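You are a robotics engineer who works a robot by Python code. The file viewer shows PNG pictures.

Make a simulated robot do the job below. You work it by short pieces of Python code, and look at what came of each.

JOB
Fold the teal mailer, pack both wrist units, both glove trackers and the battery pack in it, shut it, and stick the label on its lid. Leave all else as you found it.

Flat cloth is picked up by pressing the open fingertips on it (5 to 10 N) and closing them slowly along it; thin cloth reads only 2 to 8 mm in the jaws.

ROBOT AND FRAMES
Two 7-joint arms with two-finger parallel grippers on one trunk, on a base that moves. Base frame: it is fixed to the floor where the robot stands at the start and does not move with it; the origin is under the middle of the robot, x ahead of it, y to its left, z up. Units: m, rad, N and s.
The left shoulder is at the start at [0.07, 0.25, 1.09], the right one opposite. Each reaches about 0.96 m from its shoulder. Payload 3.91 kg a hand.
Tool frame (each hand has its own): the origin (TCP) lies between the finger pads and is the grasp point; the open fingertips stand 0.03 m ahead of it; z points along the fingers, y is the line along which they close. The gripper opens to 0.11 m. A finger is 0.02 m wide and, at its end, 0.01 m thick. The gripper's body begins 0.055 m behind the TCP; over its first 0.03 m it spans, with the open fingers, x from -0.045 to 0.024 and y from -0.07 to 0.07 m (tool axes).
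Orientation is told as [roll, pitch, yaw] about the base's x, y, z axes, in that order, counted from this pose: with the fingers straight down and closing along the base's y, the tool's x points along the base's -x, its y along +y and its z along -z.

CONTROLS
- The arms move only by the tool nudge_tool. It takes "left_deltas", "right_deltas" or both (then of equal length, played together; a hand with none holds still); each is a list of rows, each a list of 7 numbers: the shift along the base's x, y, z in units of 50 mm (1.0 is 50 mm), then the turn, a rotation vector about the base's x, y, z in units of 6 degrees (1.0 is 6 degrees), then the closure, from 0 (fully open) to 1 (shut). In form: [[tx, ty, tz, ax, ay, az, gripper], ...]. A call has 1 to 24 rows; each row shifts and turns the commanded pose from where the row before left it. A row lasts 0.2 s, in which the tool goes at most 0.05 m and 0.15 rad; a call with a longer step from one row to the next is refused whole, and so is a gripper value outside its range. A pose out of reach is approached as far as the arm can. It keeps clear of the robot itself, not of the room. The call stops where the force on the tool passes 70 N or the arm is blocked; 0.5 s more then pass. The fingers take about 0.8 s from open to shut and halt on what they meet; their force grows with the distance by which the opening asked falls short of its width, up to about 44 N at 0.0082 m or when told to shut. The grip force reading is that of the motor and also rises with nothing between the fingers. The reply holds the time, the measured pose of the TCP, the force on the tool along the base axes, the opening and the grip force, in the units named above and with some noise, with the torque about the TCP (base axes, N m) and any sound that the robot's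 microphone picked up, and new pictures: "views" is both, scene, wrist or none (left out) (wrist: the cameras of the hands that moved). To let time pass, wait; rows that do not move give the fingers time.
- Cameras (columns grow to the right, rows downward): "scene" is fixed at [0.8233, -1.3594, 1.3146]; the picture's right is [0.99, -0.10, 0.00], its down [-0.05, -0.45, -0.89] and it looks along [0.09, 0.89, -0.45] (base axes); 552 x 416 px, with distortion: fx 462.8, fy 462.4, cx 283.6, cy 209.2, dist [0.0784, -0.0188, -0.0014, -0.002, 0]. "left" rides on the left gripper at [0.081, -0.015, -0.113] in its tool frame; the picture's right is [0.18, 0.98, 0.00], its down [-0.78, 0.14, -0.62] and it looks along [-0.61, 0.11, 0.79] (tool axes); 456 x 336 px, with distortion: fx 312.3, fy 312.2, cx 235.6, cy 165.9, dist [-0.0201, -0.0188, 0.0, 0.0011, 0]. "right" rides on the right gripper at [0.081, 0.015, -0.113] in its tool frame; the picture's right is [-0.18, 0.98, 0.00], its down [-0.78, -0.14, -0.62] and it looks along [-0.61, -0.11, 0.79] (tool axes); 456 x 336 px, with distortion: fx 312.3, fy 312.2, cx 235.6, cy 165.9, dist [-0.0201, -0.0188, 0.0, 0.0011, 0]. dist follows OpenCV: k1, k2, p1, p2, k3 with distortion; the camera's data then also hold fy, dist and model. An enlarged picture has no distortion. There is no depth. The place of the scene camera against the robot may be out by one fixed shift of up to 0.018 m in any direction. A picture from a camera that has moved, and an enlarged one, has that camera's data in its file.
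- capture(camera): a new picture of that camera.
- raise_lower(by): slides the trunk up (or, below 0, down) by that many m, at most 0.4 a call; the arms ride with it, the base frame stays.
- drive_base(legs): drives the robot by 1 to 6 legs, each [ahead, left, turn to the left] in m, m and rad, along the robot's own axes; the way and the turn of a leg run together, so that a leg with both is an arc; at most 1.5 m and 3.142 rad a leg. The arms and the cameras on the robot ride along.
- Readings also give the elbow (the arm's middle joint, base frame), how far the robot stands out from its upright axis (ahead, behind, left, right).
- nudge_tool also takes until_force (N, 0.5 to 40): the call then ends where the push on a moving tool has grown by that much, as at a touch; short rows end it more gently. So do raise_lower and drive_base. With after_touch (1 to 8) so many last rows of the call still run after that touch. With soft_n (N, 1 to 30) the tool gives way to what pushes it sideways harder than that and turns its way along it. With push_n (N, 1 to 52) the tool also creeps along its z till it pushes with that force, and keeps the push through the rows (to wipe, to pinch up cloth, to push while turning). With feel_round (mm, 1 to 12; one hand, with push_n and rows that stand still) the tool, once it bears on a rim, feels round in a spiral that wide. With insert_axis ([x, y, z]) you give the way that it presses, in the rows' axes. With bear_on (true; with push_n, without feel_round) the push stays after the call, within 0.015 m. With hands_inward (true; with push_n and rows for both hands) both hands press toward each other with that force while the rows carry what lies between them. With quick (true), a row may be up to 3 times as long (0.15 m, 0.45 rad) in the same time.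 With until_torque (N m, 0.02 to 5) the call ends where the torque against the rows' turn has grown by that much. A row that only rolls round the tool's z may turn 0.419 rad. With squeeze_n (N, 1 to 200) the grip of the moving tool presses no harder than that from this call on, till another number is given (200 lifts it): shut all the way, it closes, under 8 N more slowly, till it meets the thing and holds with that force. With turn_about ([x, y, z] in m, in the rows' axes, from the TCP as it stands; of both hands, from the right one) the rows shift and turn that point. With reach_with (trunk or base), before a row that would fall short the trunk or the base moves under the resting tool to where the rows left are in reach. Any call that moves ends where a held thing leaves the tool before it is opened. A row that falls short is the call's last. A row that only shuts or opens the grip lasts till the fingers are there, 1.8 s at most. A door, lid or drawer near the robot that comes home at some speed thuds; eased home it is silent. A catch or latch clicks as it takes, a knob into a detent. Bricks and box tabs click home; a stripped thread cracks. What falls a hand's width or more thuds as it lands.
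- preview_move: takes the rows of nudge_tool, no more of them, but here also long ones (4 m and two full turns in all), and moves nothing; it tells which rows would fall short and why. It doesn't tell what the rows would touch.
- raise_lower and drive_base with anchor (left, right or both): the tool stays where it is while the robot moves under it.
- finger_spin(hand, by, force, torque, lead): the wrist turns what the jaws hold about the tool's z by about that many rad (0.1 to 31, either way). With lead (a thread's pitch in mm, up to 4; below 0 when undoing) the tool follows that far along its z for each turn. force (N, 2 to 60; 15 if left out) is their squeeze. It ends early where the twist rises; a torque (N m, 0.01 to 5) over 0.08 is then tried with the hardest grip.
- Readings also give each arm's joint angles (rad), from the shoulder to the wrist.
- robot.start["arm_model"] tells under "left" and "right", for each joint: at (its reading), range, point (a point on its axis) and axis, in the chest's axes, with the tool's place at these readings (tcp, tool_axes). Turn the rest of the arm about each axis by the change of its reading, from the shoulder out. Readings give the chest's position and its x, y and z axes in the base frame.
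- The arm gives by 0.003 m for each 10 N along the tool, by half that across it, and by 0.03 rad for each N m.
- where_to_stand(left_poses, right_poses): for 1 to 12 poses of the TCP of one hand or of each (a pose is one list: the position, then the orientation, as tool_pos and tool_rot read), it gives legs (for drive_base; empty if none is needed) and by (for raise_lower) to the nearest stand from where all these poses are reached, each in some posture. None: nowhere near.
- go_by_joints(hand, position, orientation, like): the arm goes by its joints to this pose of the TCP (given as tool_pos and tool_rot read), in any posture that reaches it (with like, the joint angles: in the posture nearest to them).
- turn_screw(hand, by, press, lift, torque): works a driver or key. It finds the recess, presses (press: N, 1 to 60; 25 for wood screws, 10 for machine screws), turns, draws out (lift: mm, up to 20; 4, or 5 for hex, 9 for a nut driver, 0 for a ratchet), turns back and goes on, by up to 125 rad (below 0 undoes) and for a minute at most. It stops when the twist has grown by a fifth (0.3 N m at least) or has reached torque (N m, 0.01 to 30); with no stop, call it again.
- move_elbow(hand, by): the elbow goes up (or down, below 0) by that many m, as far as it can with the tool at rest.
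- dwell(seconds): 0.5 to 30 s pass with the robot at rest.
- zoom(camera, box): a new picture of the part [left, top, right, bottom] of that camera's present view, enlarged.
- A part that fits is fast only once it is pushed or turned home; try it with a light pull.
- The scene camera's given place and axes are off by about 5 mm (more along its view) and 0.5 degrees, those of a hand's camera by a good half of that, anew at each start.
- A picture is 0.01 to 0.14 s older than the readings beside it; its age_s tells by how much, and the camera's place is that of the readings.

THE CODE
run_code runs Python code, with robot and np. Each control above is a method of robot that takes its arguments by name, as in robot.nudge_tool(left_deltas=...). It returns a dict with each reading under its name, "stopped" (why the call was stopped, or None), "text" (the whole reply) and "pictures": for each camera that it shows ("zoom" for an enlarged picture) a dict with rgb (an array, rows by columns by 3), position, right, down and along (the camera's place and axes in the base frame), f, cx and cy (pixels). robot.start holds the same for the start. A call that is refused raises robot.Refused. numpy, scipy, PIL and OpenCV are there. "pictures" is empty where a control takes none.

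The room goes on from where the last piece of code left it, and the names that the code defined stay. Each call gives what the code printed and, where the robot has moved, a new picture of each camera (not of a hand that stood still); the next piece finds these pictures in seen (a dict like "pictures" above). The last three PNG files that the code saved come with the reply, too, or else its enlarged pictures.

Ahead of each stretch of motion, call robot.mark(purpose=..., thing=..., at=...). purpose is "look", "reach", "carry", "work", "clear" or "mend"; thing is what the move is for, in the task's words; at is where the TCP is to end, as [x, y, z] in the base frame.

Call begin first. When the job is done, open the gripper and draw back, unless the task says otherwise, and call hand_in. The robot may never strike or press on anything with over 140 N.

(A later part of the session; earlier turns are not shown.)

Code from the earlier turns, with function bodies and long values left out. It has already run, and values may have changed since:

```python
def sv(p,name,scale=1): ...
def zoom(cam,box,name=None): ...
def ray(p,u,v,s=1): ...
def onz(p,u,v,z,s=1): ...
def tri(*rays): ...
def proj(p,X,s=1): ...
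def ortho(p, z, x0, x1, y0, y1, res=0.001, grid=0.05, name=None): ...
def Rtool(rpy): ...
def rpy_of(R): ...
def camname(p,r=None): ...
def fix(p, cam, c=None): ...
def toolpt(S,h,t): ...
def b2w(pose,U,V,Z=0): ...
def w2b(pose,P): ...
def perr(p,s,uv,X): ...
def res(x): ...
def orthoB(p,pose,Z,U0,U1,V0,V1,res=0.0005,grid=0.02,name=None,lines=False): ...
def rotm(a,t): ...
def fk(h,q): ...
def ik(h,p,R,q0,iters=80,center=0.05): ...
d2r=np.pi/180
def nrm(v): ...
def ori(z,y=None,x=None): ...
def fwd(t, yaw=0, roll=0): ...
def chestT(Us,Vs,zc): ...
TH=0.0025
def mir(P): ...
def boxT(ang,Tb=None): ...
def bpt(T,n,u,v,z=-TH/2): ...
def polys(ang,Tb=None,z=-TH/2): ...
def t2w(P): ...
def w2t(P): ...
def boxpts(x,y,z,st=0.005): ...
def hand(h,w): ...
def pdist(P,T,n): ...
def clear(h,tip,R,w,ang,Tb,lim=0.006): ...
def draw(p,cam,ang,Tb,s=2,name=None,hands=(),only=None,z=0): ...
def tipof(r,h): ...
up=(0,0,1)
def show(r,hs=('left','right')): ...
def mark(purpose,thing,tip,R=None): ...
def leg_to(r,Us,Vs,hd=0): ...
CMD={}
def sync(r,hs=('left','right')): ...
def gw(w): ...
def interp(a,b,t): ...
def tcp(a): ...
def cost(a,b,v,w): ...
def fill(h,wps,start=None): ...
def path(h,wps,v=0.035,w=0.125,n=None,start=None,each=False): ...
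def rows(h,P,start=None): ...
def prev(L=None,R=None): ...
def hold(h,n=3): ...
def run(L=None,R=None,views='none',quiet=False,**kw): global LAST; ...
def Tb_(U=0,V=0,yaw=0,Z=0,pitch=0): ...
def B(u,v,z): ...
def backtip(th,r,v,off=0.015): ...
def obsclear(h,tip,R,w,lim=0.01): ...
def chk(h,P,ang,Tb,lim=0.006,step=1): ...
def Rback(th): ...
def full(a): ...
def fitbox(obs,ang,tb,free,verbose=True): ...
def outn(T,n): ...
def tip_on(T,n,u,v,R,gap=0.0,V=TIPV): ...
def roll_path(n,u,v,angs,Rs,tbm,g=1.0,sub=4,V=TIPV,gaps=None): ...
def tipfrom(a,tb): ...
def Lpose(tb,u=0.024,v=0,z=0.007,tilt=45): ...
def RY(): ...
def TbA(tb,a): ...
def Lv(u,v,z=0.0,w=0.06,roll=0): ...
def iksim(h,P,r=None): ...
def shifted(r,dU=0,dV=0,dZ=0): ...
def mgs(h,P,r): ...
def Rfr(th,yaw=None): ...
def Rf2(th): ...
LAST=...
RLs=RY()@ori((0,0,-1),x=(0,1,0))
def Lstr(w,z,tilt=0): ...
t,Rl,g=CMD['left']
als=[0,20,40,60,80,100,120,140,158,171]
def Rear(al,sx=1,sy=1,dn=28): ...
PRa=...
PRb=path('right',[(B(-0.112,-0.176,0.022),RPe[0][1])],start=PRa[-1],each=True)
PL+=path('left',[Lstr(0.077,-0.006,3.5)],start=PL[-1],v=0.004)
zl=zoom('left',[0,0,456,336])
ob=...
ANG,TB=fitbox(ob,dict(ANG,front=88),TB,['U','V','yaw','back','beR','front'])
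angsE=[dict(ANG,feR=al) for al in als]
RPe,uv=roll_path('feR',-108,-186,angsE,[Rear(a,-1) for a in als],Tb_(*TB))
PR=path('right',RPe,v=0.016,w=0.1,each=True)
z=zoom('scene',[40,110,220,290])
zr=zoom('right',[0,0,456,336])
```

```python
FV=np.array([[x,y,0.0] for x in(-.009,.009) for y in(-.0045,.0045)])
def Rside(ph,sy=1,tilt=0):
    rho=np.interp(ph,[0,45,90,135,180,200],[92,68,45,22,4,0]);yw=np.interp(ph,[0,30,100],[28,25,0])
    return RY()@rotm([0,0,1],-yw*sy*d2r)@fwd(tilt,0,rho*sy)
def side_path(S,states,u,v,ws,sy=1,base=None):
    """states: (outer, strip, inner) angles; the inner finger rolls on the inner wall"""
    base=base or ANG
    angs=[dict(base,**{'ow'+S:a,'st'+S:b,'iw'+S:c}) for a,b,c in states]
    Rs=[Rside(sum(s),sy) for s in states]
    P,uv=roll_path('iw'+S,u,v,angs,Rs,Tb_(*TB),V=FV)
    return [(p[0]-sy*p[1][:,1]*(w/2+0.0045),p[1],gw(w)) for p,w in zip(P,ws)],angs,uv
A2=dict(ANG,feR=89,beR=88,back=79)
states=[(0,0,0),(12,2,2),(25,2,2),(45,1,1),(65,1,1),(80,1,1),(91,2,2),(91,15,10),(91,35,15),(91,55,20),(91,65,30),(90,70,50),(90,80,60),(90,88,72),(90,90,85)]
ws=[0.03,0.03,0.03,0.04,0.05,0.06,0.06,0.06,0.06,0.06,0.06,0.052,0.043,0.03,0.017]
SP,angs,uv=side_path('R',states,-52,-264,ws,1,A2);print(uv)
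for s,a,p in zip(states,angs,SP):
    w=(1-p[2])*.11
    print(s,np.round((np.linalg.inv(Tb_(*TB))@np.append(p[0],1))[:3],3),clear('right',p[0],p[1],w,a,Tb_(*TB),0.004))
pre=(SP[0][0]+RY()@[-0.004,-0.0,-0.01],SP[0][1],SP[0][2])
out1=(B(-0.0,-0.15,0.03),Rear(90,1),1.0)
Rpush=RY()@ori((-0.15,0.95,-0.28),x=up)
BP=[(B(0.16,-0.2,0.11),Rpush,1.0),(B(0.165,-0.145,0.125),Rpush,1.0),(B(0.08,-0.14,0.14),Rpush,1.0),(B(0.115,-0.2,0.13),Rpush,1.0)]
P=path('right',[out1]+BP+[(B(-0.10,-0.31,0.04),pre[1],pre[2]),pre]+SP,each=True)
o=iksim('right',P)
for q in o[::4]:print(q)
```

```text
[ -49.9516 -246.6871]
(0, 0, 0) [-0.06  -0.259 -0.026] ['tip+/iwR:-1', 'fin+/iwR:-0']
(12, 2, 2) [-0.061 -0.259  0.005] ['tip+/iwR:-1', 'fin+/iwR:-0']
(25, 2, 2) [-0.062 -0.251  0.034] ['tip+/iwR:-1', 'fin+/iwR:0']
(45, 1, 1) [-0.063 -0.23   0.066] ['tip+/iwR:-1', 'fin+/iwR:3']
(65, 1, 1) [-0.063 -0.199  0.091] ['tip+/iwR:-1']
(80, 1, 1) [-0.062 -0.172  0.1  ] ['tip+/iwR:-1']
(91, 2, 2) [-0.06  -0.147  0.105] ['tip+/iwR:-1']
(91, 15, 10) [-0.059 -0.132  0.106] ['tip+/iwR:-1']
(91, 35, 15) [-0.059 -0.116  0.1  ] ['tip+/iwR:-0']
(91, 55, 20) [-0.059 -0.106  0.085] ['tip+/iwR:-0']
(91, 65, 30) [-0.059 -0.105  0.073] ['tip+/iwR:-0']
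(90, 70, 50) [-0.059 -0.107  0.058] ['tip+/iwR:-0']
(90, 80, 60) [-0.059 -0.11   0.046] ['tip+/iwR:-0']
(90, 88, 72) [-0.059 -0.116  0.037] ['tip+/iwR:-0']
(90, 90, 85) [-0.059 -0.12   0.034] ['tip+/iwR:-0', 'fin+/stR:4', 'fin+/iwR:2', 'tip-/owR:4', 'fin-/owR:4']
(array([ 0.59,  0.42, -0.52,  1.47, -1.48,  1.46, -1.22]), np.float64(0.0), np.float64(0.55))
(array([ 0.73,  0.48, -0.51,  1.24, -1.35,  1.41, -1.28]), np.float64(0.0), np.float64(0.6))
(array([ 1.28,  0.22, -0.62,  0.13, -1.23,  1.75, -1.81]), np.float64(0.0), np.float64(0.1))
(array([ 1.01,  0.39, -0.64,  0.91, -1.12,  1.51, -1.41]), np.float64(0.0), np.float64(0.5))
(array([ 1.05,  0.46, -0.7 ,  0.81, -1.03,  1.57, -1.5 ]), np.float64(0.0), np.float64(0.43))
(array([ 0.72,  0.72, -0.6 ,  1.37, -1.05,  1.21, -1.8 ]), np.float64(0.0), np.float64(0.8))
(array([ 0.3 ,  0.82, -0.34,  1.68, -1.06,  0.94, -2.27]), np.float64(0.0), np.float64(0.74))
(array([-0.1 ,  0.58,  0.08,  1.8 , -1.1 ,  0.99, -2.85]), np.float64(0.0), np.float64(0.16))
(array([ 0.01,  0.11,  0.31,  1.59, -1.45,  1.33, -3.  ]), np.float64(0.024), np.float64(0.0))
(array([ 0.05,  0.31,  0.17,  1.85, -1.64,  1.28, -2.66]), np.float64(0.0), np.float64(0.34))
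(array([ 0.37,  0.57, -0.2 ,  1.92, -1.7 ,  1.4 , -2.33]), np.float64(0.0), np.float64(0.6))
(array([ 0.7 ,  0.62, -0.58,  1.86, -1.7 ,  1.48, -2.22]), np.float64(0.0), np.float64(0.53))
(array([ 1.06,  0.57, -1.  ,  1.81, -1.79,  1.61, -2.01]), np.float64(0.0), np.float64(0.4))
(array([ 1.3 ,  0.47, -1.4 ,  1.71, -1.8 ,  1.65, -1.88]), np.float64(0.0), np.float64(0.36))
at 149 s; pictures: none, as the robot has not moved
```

```python
PR=path('right',[(RPe[k][0]+RY()@[0.003,-0.002,0.006],RPe[k][1]) for k in(8,7,6,5)]+[(B(-0.02,-0.165,0.036),Rear(90,1))],v=0.025,each=True)
mark('clear','teal mailer right front ear',PR[-1][0],PR[-1][1])
r=run(R=PR+[PR[-1]]);sync(r,['right'])
zr=zoom('right',[0,0,456,336]);draw(zr,'right',dict(ANG,feR=90),Tb_(*TB),2.4,'b.png',z=-TH)
Rpush=RY()@ori((0.0,0.96,-0.28),x=up)
BP=[(B(0.11,-0.205,0.085),Rpush),(B(0.158,-0.195,0.098),),(B(0.158,-0.148,0.098),)]
PB=path('right',BP,each=True,v=0.04);chk('right',PB,dict(ANG,feR=90),Tb_(*TB),0.005)
PB2=path('right',[(B(0.13,-0.148,0.111),),(B(0.105,-0.148,0.119),),(B(0.085,-0.148,0.121),)],start=PB[-1],v=0.014,each=True)
print(clear('right',*PB2[-1][:2],0,dict(ANG,feR=90,back=92,lid=5),Tb_(*TB)),mgs('right',PB+PB2,LAST));prev(R=PB+PB2)
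```

```text
t 150.1 stopped: None
left tip(T,mm) [-149.    71.     2.2] z [-0.03  0.   -1.  ] x [0.08 1.   0.  ] F [-3.7  1.8 21.9] M [ 0.03 -0.85  0.05] w 0.0766 gf 0.0 q [ 1.35  0.48 -1.59  1.6   1.4  -1.47 -0.5 ]
right tip(T,mm) [-139.6 -163.    31.1] z [ 0.08  0.87 -0.49] x [0.04 0.48 0.87] F [-0.2  0.3  0.3] M [-0.   -0.01  0.01] w 0.0 gf 34.0 q [ 0.49  0.52 -0.38  1.59 -1.53  1.37 -1.11]
['tip-/lfR:1', 'fin-/lfR:-1'] (array([0.62, 0.6 , 0.56, 0.52, 0.51, 0.49, 0.53, 0.57, 0.59, 0.61, 0.63, 0.65, 0.68, 0.7 , 0.72]), array([ 0.85,  0.5 , -0.61,  1.2 , -1.15,  1.29, -1.27]), np.float64(1.29))
every row is in reach
at 150 s; pictures: scene, right, b.png
```

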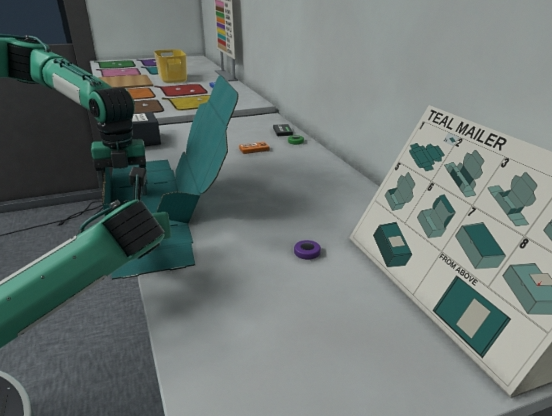

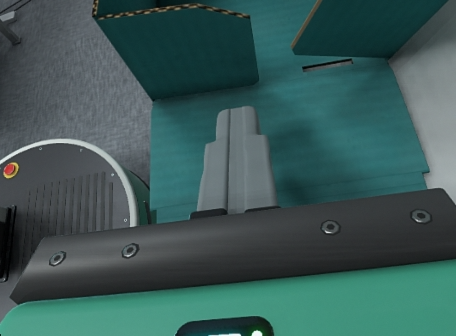

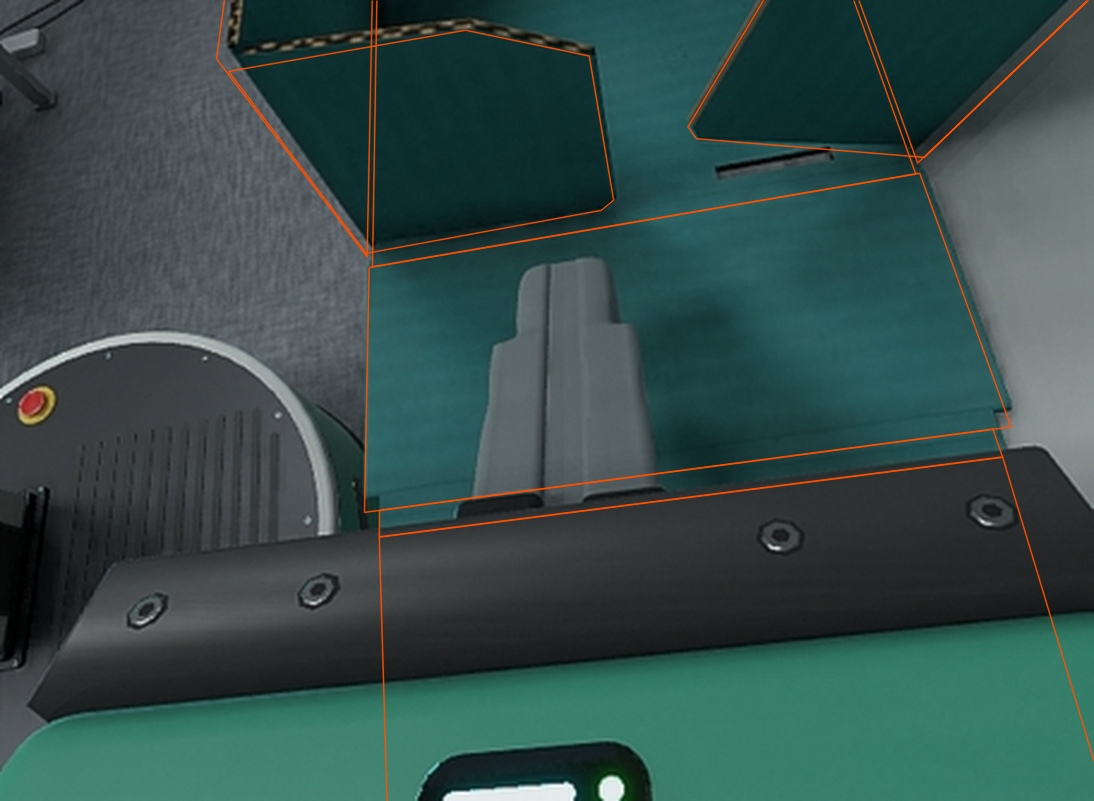

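```python
ANG['feR']=90
mark('work','teal mailer back wall',PB2[-1][0],PB2[-1][1])
r=run(R=PB+PB2+[PB2[-1]]*3)
z=zoom('scene',[90,50,270,290]);draw(z,'scene',dict(ANG,back=92,lid=5),Tb_(*TB),2,'c.png')
PR=path('right',[(B(0.112,-0.152,0.118),),(B(0.125,-0.2,0.112),),(B(0.06,-0.26,0.09),)],v=0.025,each=True)
mark('clear','teal mailer back wall',PR[-1][0],PR[-1][1])
r=run(R=PR)
z=zoom('scene',[90,50,270,290]);draw(z,'scene',dict(ANG,back=80,lid=0),Tb_(*TB),2,'a.png')
zr=zoom('right',[0,0,456,336]);draw(zr,'right',dict(ANG,back=80,lid=0),Tb_(*TB),2.4,'b.png',z=-TH)
```

```text
t 153.8 stopped: None
left tip(T,mm) [-148.    69.3    3.4] z [-0.03  0.   -1.  ] x [ 0.08  1.   -0.  ] F [-3.9  2.1 23.5] M [-0.08 -0.88  0.17] w 0.0765 gf 0.0 q [ 1.35  0.48 -1.59  1.6   1.4  -1.47 -0.5 ]
right tip(T,mm) [ -35.9 -149.9  120.9] z [ 0.07  0.96 -0.28] x [0.02 0.28 0.96] F [ 0.4 -2.2 -4.7] M [-0.06 -0.05  0.02] w 0.0 gf 34.2 q [ 0.77  0.37 -0.35  1.22 -1.38  1.44 -1.22]
left meanF [-3.47  2.68 23.15]
right meanF [ 0.27 -2.01 -4.17]
t 156.2 stopped: None
left tip(T,mm) [-148.1   69.4    3. ] z [-0.03  0.   -1.  ] x [0.08 1.   0.  ] F [-2.9  3.1 22. ] M [ 0.02 -0.86  0.16] w 0.0767 gf 0.1 q [ 1.35  0.48 -1.59  1.6   1.39 -1.47 -0.5 ]
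right tip(T,mm) [ -68.1 -256.6   89.8] z [ 0.07  0.96 -0.28] x [0.02 0.28 0.96] F [-0.3  0.7  0.2] M [ 0.01 -0.   -0.03] w 0.0 gf 33.6 q [ 0.67  0.52 -0.26  1.2  -1.29  1.56 -1.33]
at 156 s; pictures: scene, right, c.png, a.png, b.png
```

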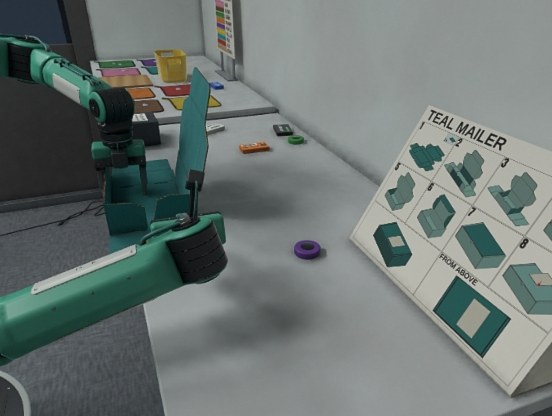

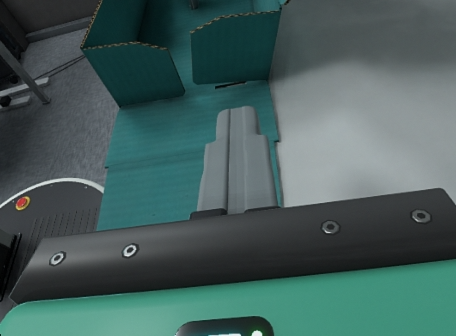

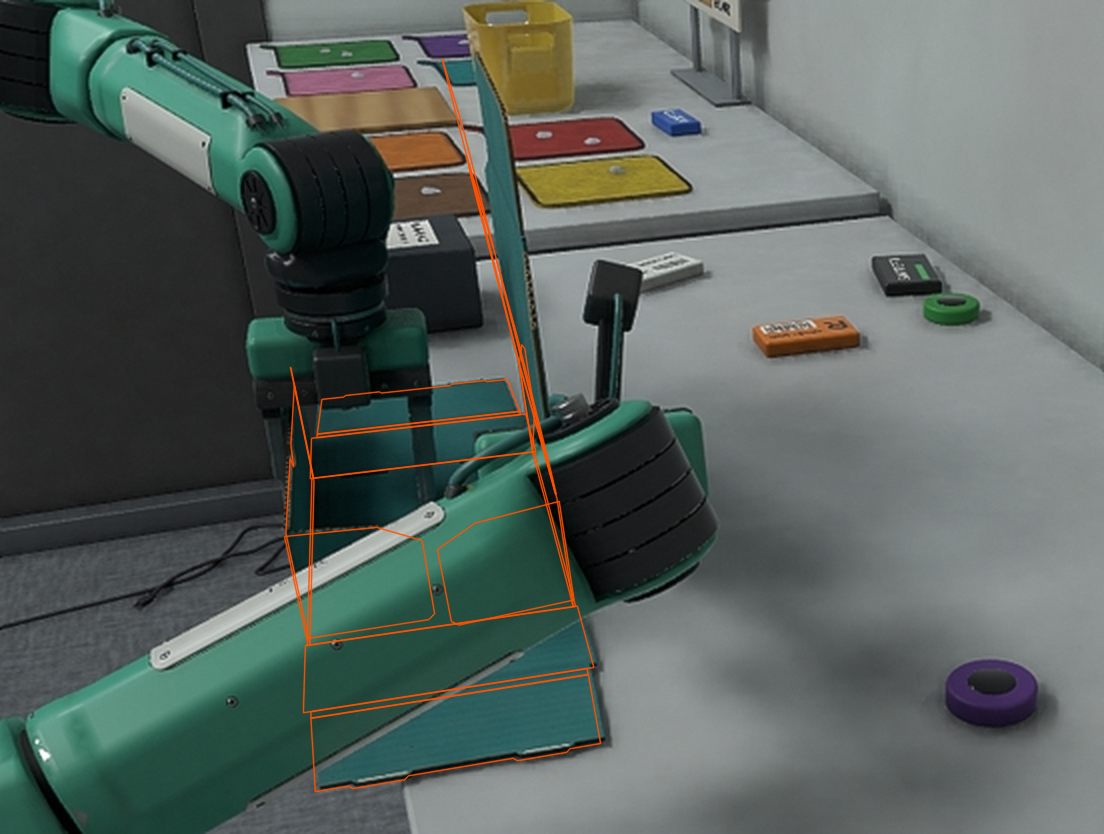

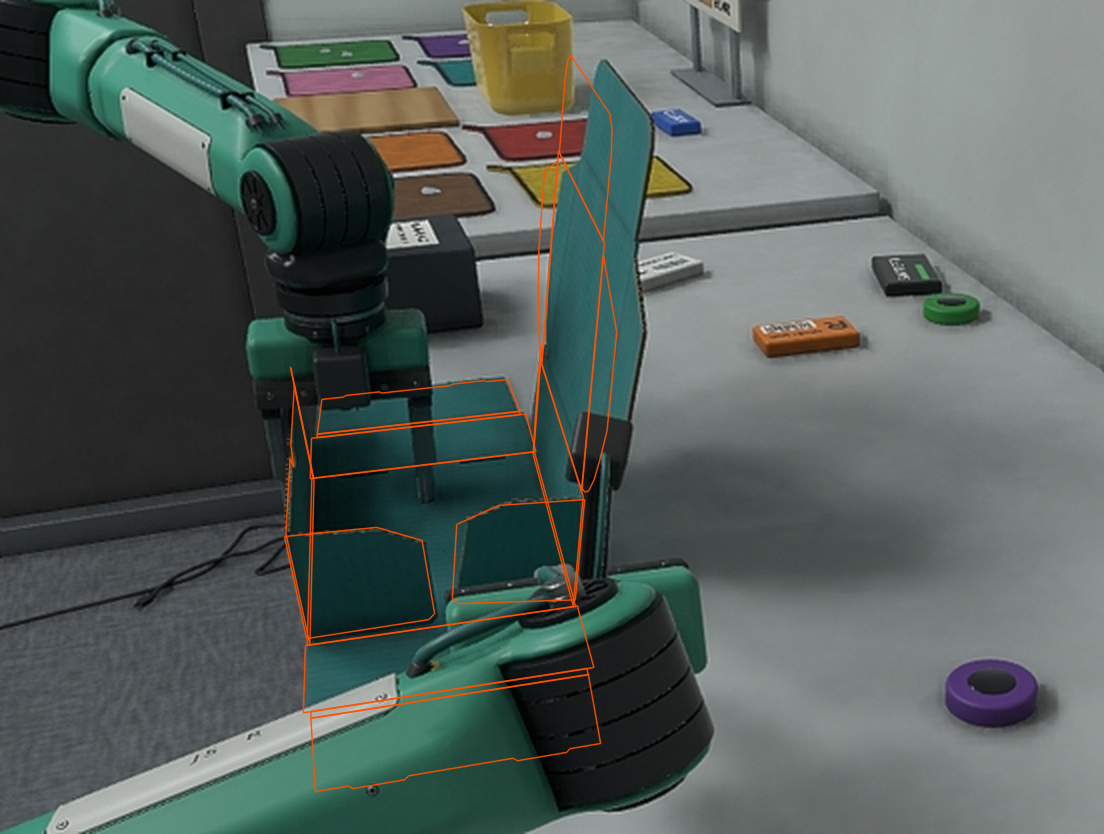

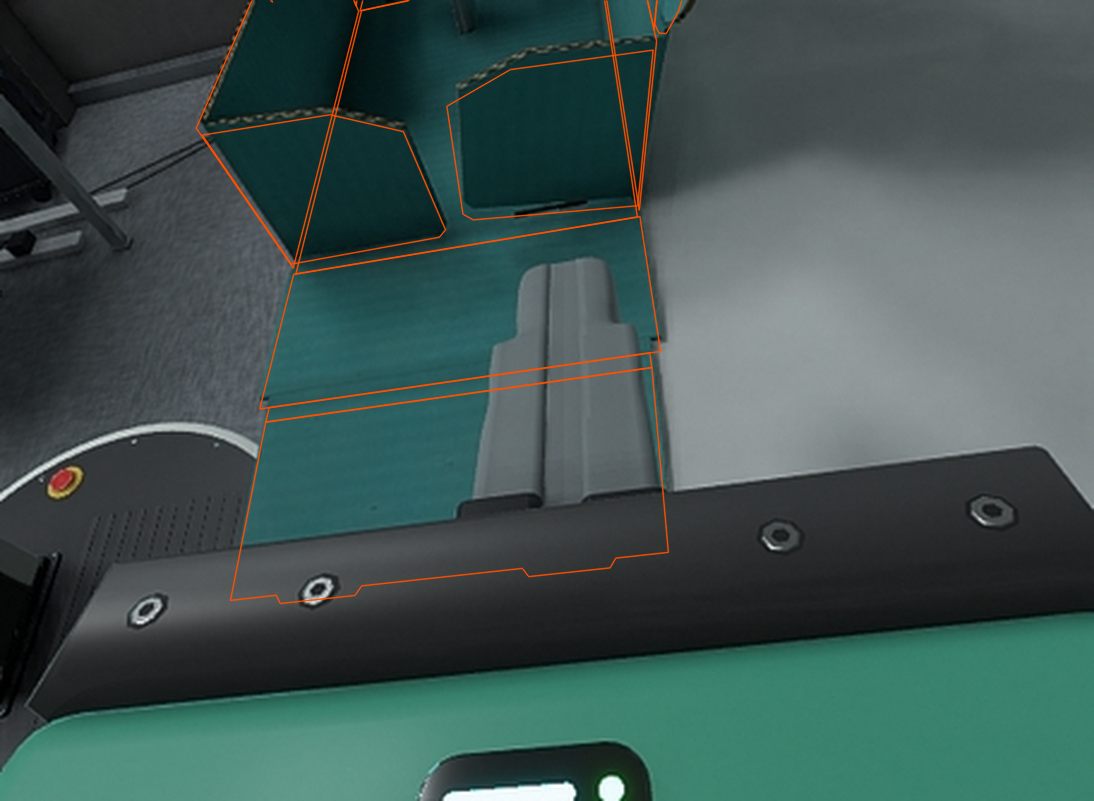

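```python
ob=[('right',zr,2.4,(263,399),'owR',-80.6,-199),('right',zr,2.4,(665,339),'owR',80.6,-199),('right',zr,2.4,(457,91),'beR',136.4,-195,-TH),('right',zr,2.4,(529,54),'beR',148.6,-171,-TH),('right',zr,2.4,(404,125),'feR',-136.8,-195,-TH),('right',zr,2.4,(203,127),'front',-154.5,-120,-TH),('scene',z,2,(467,519),'beR',136.4,-195,-TH),('scene',z,2,(424,541),'feR',-136.8,-195,-TH),('scene',z,2,(287,536),'front',-154.5,-120,-TH),('scene',z,2,(509,378),'iwL',73.5,278.5),('scene',z,2,(305,643),'owR',-80.6,-123),('scene',z,2,(637,243),'lid',310,-112)]
ANG,TB=fitbox(ob,dict(ANG,back=77,lid=-2),TB,['U','V','yaw','back','lid','beR','feR','front'])
def Rside(ph,sy=1,tilt=0):
    rho=np.interp(ph,[0,45,90,135,180,200],[92,68,45,22,4,0]);yw=np.interp(ph,[0,30,100],[28,25,0]);tw=np.interp(ph,[0,20,85],[35,30,0])
    return RY()@rotm([0,0,1],-yw*sy*d2r)@fwd(tilt,0,rho*sy)@rotm([0,0,1],tw*sy*d2r)
print(Rside(0))
SP,angs,uv=side_path('R',states,-50,-266,ws,1,dict(ANG,beR=90,feR=90));print(uv)
for s,a,p in zip(states,angs,SP):
    w=(1-p[2])*.11
    print(s,np.round((np.linalg.inv(Tb_(*TB))@np.append(p[0],1))[:3],3),clear('right',p[0],p[1],w,a,Tb_(*TB),0.004))
pre=(SP[0][0]+RY()@[-0.004,-0.0,-0.008],SP[0][1],SP[0][2])
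PA=path('right',[(B(-0.095,-0.295,0.03),interp(CMD['right'],pre,0.8)[1],pre[2]),(B(-0.10,-0.29,-0.03),pre[1]),pre],each=True);chk('right',PA,ANG,Tb_(*TB))
PS=path('right',SP[:7],start=PA[-1],v=0.018,w=0.1,each=True)
print(mgs('right',PA+PS,LAST));prev(R=PA);prev(R=PA+PS)
```

```text
{'U': -0.1063, 'V': 0.0057, 'yaw': -4.3, 'back': 76.6, 'lid': -1.3, 'beR': 84.6, 'feR': 89.5, 'front': 88.9} res mm [-0.4  0.3 -0.1  0.7  1.2  0.  -0.7  1.1  1.2  0.8 -0.7 -1.3 -0.1 -0.8  0.3 -0.8 -1.8 -2.7 -0.4 -0.2  2.1 -0.1 -0.1  0.9]
[[-0.7028  0.4693  0.5347]
 [ 0.4213 -0.331   0.8443]
 [ 0.5732  0.8187  0.0349]]
[ -32.     -257.0066]
(0, 0, 0) [-0.055 -0.262 -0.027] ['tip+/iwR:-1', 'tip+/table:1']
(12, 2, 2) [-0.055 -0.263  0.007] ['tip+/iwR:-1']
(25, 2, 2) [-0.055 -0.256  0.037] ['tip+/iwR:-1']
(45, 1, 1) [-0.054 -0.235  0.073] ['tip+/iwR:-1']
(65, 1, 1) [-0.05  -0.202  0.1  ] ['tip+/iwR:-1']
(80, 1, 1) [-0.045 -0.173  0.11 ] ['tip+/iwR:-1']
(91, 2, 2) [-0.042 -0.146  0.115] ['tip+/iwR:-1']
(91, 15, 10) [-0.041 -0.128  0.115] ['tip+/iwR:-1']
(91, 35, 15) [-0.041 -0.108  0.106] ['tip+/iwR:-0']
(91, 55, 20) [-0.041 -0.096  0.088] ['tip+/iwR:-0']
(91, 65, 30) [-0.041 -0.094  0.072] ['tip+/iwR:0', 'tip-/feR:3', 'tip-/owR:1', 'tip-/stR:2']
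(90, 70, 50) [-0.041 -0.098  0.053] ['tip+/iwR:0', 'tip-/feR:2', 'tip-/owR:-1', 'tip-/stR:-1', 'fin-/owR:-1', 'fin-/stR:-1']
(90, 80, 60) [-0.041 -0.104  0.038] ['tip+/iwR:-0', 'tip-/owR:1', 'fin-/owR:1', 'fin-/stR:1']
(90, 88, 72) [-0.041 -0.112  0.027] ['tip+/iwR:-0', 'tip-/owR:3', 'fin-/owR:3', 'fin-/stR:3']
(90, 90, 85) [-0.041 -0.119  0.024] ['tip+/iwR:-0', 'fin+/iwR:2', 'tip-/owR:3', 'fin-/owR:3', 'fin-/stR:3']
row 9 [-207. -264.  -33.] ['tip+/iwR:4']
row 10 [-185. -251.  -35.] ['tip+/table:5']
(array([0.54, 0.64, 0.72, 0.79, 0.81, 0.76, 0.72, 0.67, 0.48, 0.48, 0.48, 0.5 , 0.56, 0.61, 0.67, 0.73, 0.69, 0.66, 0.65, 0.63, 0.63, 0.63, 0.63,
       0.64, 0.65, 0.66, 0.67, 0.63, 0.6 ]), array([ 0.81,  0.66, -0.69,  1.8 , -1.63,  1.41, -2.23]), np.float64(1.07))
every row is in reach
every row is in reach
at 156 s; pictures: scene
```

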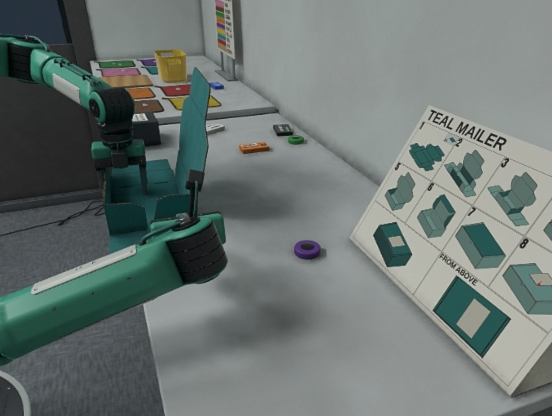

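```python
states=[(0,0,0),(12,3,3),(25,3,3),(45,2,2),(65,2,2),(78,2,2),(88,2,2)]
ws=[0.03,0.03,0.03,0.04,0.055,0.065,0.072]
SP,angs,uv=side_path('R',states,-60,-266,ws,1,dict(ANG,beR=90,feR=90));print(uv)
pre=(SP[0][0]+RY()@[-0.003,-0.0,-0.009],SP[0][1],SP[0][2])
PA=path('right',[(B(-0.105,-0.295,0.03),interp(CMD['right'],pre,0.8)[1],pre[2]),(B(-0.105,-0.29,-0.034),pre[1]),pre],each=True);chk('right',PA+SP[:1],ANG,Tb_(*TB))
PS=path('right',SP,start=PA[-1],v=0.018,w=0.1,each=True)
mark('reach','teal mailer right side wall',pre[0],pre[1])
r=run(R=PA,quiet=True);print(np.round((tipof(r,'right')[0]-pre[0])*1e3,1))
mark('work','teal mailer right side wall',SP[-1][0],SP[-1][1])
r=run(R=PS+[PS[-1]]*3)
z=zoom('scene',[60,90,240,290]);draw(z,'scene',angs[-1],Tb_(*TB),2,'a.png')
zr=zoom('right',[0,0,456,336]);draw(zr,'right',angs[-1],Tb_(*TB),2.4,'b.png',z=-TH)
```

```text
[ -60. -266.]
row 11 [-191. -251.  -27.] ['tip+/iwR:-1', 'fin+/iwR:6']
[-1.2  2.3  0.5]
t 163.8 stopped: None
left tip(T,mm) [-148.    69.3    3. ] z [-0.03  0.   -1.  ] x [0.08 1.   0.  ] F [-2.   2.8 22. ] M [ 0.01 -0.88  0.13] w 0.0767 gf 0.0 q [ 1.35  0.48 -1.59  1.6   1.4  -1.47 -0.5 ]
right tip(T,mm) [-171.8 -144.4  110.2] z [ 0.09  0.68 -0.73] x [-0.99  0.13  0.  ] F [ 0.4 -0.5 -0.3] M [ 0.06 -0.02  0.  ] w 0.0718 gf 0.1 q [ 0.64  0.53 -0.44  1.86 -1.77  1.58 -2.23]
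left meanF [-2.12  1.76 22.21]
right meanF [ 0.15 -0.6  -0.48]
at 164 s; pictures: scene, right, a.png, b.png
```

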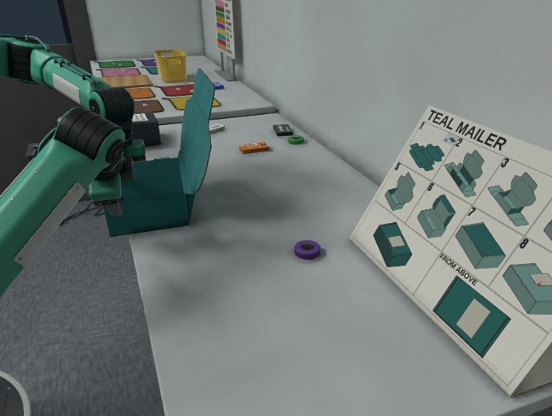

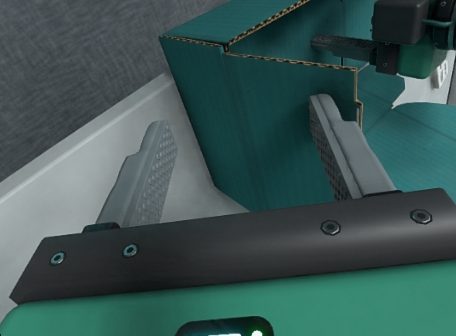

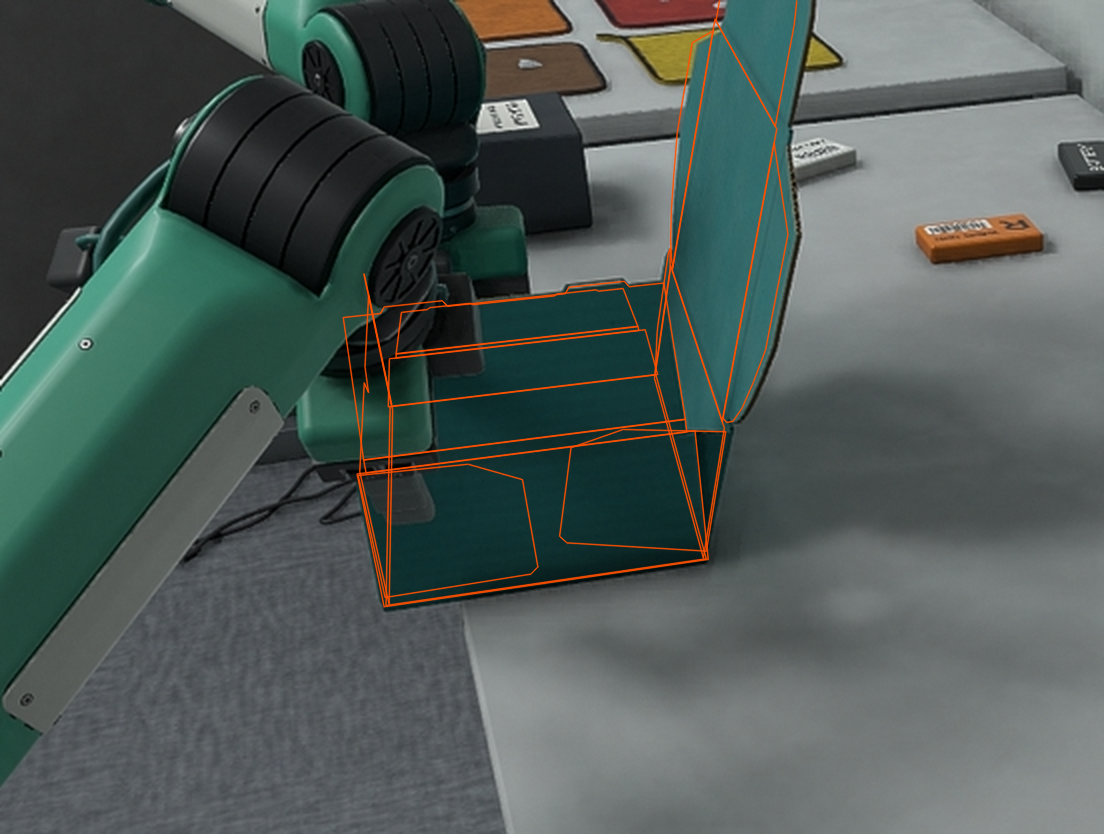

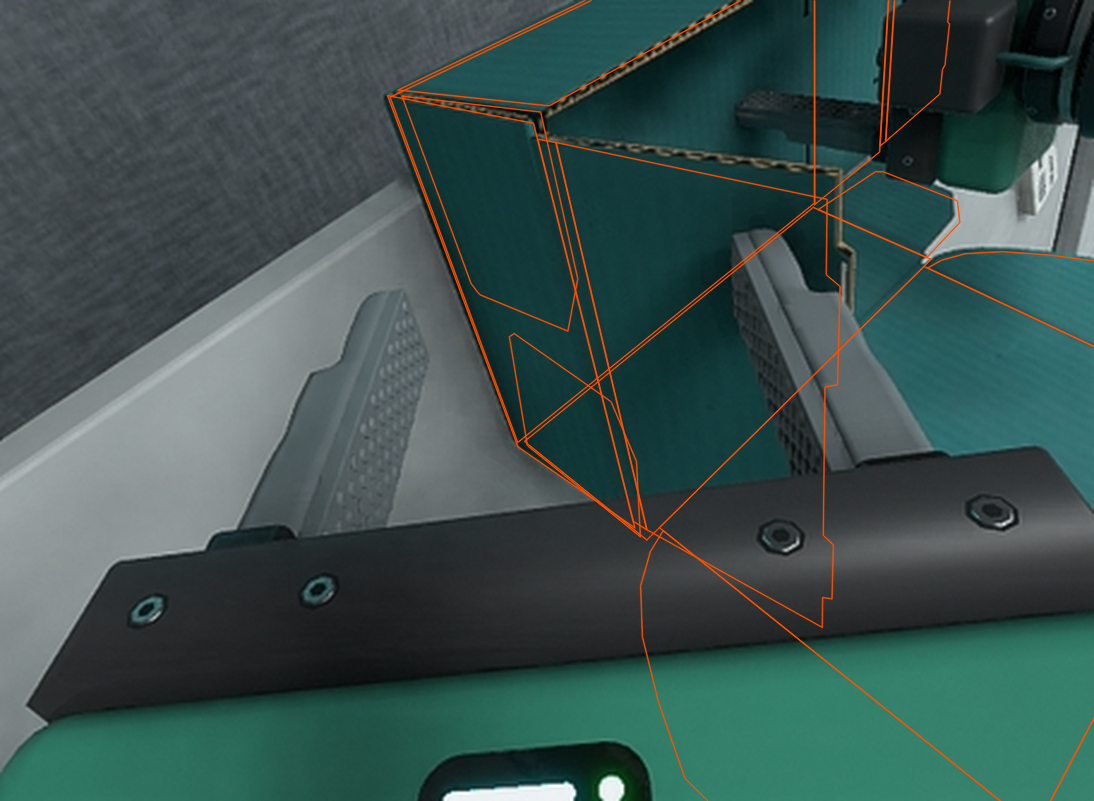

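```python
tip,R_=tipof(r,'right');w=0.072
a0=dict(ANG,beR=90,feR=90,owR=88,stR=3,iwR=3);T=boxT(a0,Tb_(*TB));fc=tip+R_[:,1]*(w/2+0.0045);W=FV@R_.T;k=np.argmin(W@outn(T,'iwR'));c=np.linalg.inv(T['iwR'])@np.append(fc+W[k],1);print('contact',c)
states=[(88,2,2),(91,6,5),(91,15,10),(91,25,15),(91,35,20),(91,45,25)]
SP,angs,uv=side_path('R',states,-60,-266,[0.072]*6,1,dict(ANG,beR=90,feR=90));print(uv)
PS=path('right',SP[1:5],v=0.007,w=0.06,each=True)
mark('work','teal mailer right side wall',SP[-1][0],SP[-1][1])
r=run(R=PS+[PS[-1]]*3)
z=zoom('scene',[90,130,230,260]);draw(z,'scene',angs[4],Tb_(*TB),2,'a.png')
zr=zoom('right',[0,0,456,336]);draw(zr,'right',angs[4],Tb_(*TB),2.4,'b.png',z=-TH,only=['front','owR','stR','iwR'])
zl=zoom('left',[0,0,456,336]);sv(zl,'c.png',2)
```

```text
contact [-0.0612 -0.2655 -0.0013  1.    ]
[ -60. -266.]
t 166.9 stopped: None
left tip(T,mm) [-148.    69.4    3. ] z [-0.03  0.   -1.  ] x [ 0.08  1.   -0.  ] F [-1.6  2.  23.1] M [-0.01 -0.9   0.07] w 0.0767 gf 0.1 q [ 1.35  0.48 -1.59  1.6   1.4  -1.47 -0.5 ]
right tip(T,mm) [-166.6  -99.2  103.1] z [ 0.03  0.3  -0.95] x [-1.    0.08 -0.  ] F [-0.3 -2.  -0.1] M [0.   0.04 0.  ] w 0.0718 gf 0.1 q [ 1.    0.48 -0.88  1.78 -1.89  1.74 -2.02]
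left meanF [-2.07  1.83 21.88]
right meanF [-0.03 -2.99  0.55]
at 167 s; pictures: scene, right, a.png, b.png, c.png
```

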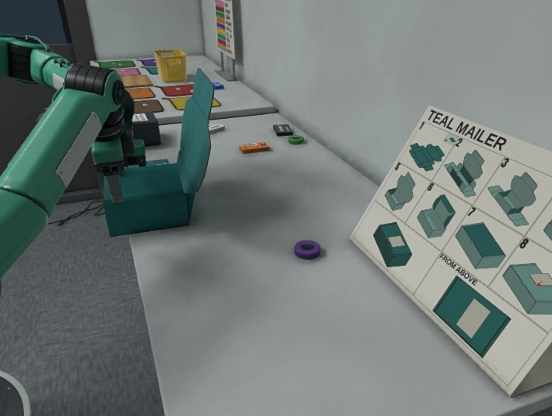

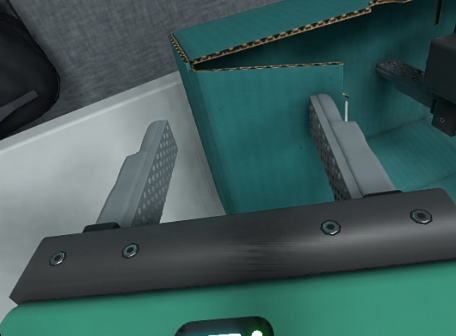

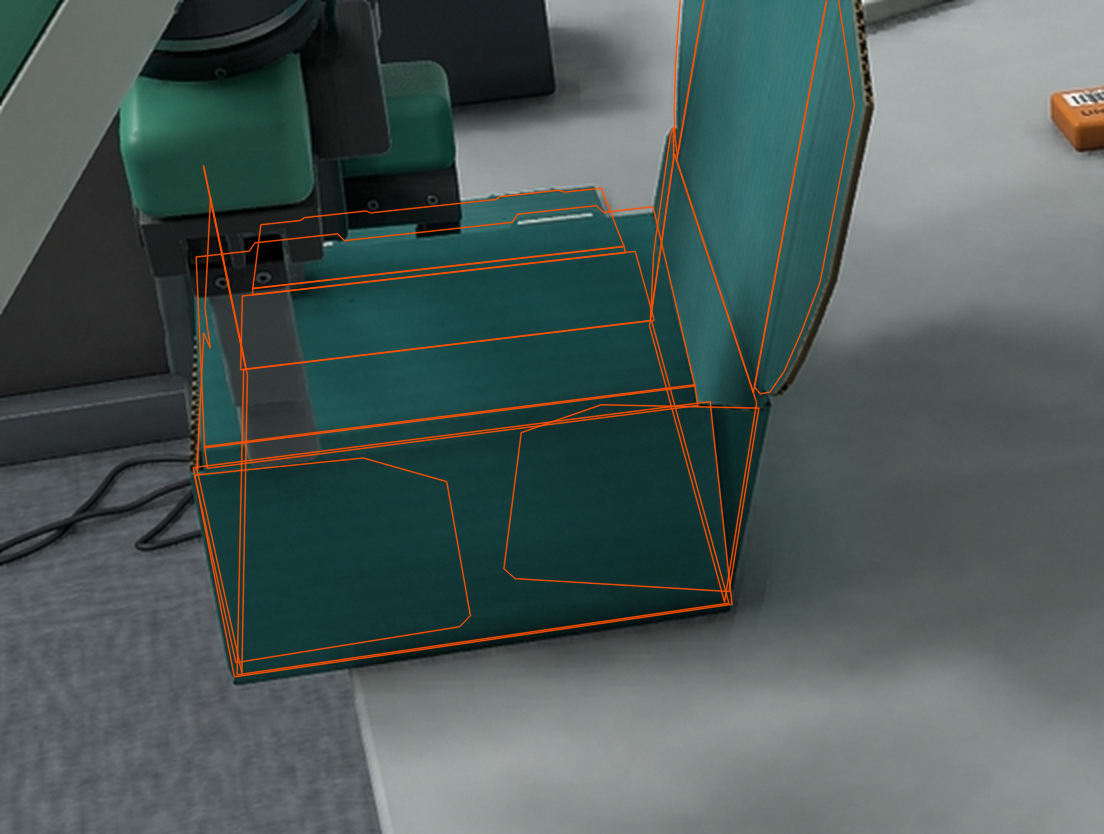

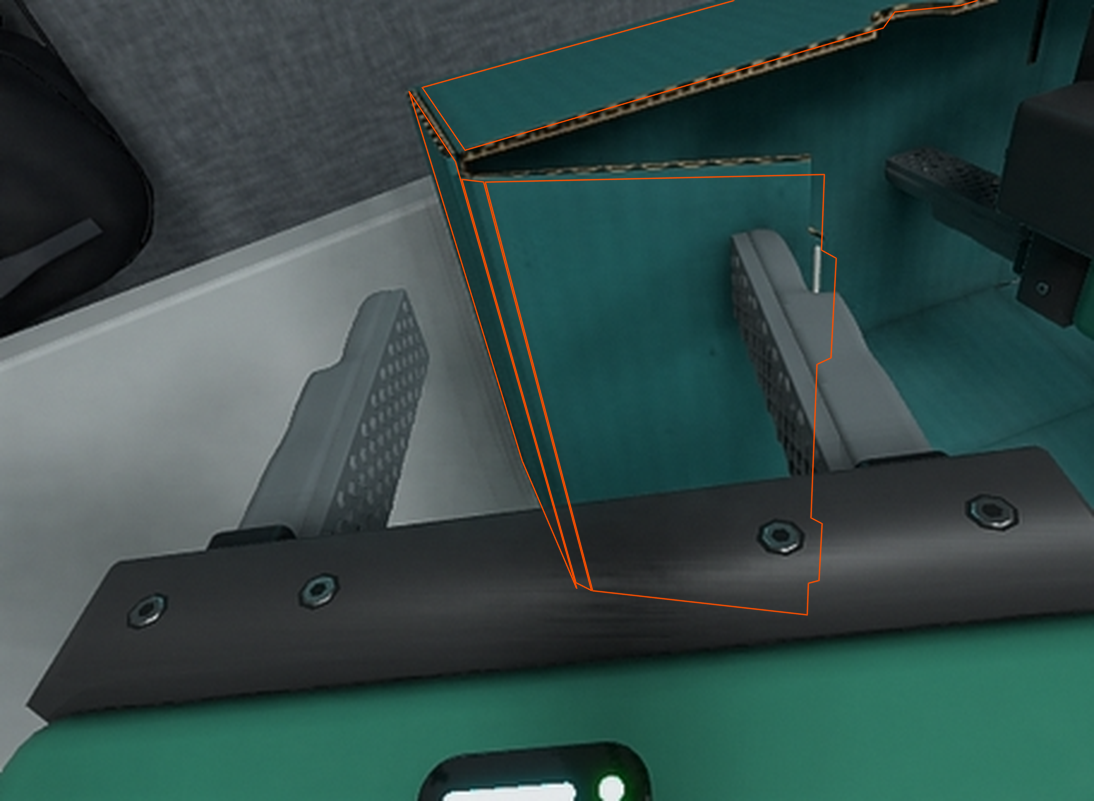

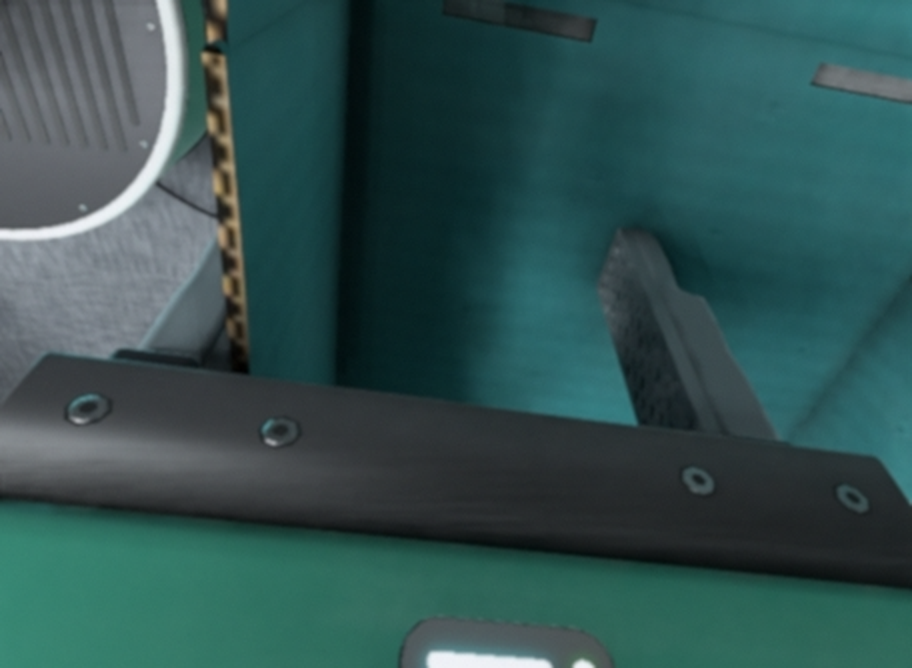

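```python
states=[(91,35,20),(91,45,22),(91,53,26),(91,60,30),(90,64,36)]
SP,angs,uv=side_path('R',states,-60,-263,[0.072]*5,1,dict(ANG,beR=90,feR=90));print(uv)
for s,a,p in zip(states,angs,SP):
    print(s,np.round((np.linalg.inv(Tb_(*TB))@np.append(p[0],1))[:3],3),clear('right',p[0],p[1],(1-p[2])*.11,a,Tb_(*TB),0.006))
PS=path('right',SP[1:4],v=0.005,w=0.06,each=True)
r=run(R=PS+[PS[-1]]*3)
z=zoom('scene',[90,130,230,260]);draw(z,'scene',angs[3],Tb_(*TB),2,'a.png',only=['back','owR','iwR'],z=-TH)
zr=zoom('right',[0,0,456,336]);draw(zr,'right',angs[3],Tb_(*TB),2.4,'b.png',z=-TH,only=['front','owR','stR','iwR'])
z2_=zoom('scene',[155,160,215,220]);sv(z2_,'c.png',2)
```

```text
[ -60.     -254.0027]
(91, 35, 20) [-0.069 -0.114  0.1  ] ['tip+/iwR:-0']
(91, 45, 22) [-0.069 -0.108  0.092] ['tip+/iwR:-0']
(91, 53, 26) [-0.069 -0.105  0.084] ['tip+/iwR:-0']
(91, 60, 30) [-0.069 -0.103  0.076] ['tip+/front:4', 'tip+/iwR:-0']
(90, 64, 36) [-0.069 -0.105  0.069] ['tip+/front:1', 'tip+/iwR:-0']
t 169.4 stopped: None
left tip(T,mm) [-148.    69.4    2.9] z [-0.03  0.   -1.  ] x [0.08 1.   0.  ] F [-2.6  2.6 22.6] M [-0.01 -0.89  0.11] w 0.0767 gf 0.0 q [ 1.35  0.48 -1.59  1.6   1.4  -1.47 -0.5 ]
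right tip(T,mm) [-182.5  -89.5   78. ] z [ 0.01  0.06 -1.  ] x [-1.    0.08 -0.  ] F [ 0.  -2.5  4.5] M [ 0.09 -0.01 -0.04] w 0.0718 gf 0.0 q [ 1.18  0.46 -1.19  1.77 -1.87  1.76 -1.87]
left meanF [-1.87  1.91 21.87]
right meanF [ 0.32 -4.07  5.79]
at 169 s; pictures: scene, right, a.png, b.png, c.png
```

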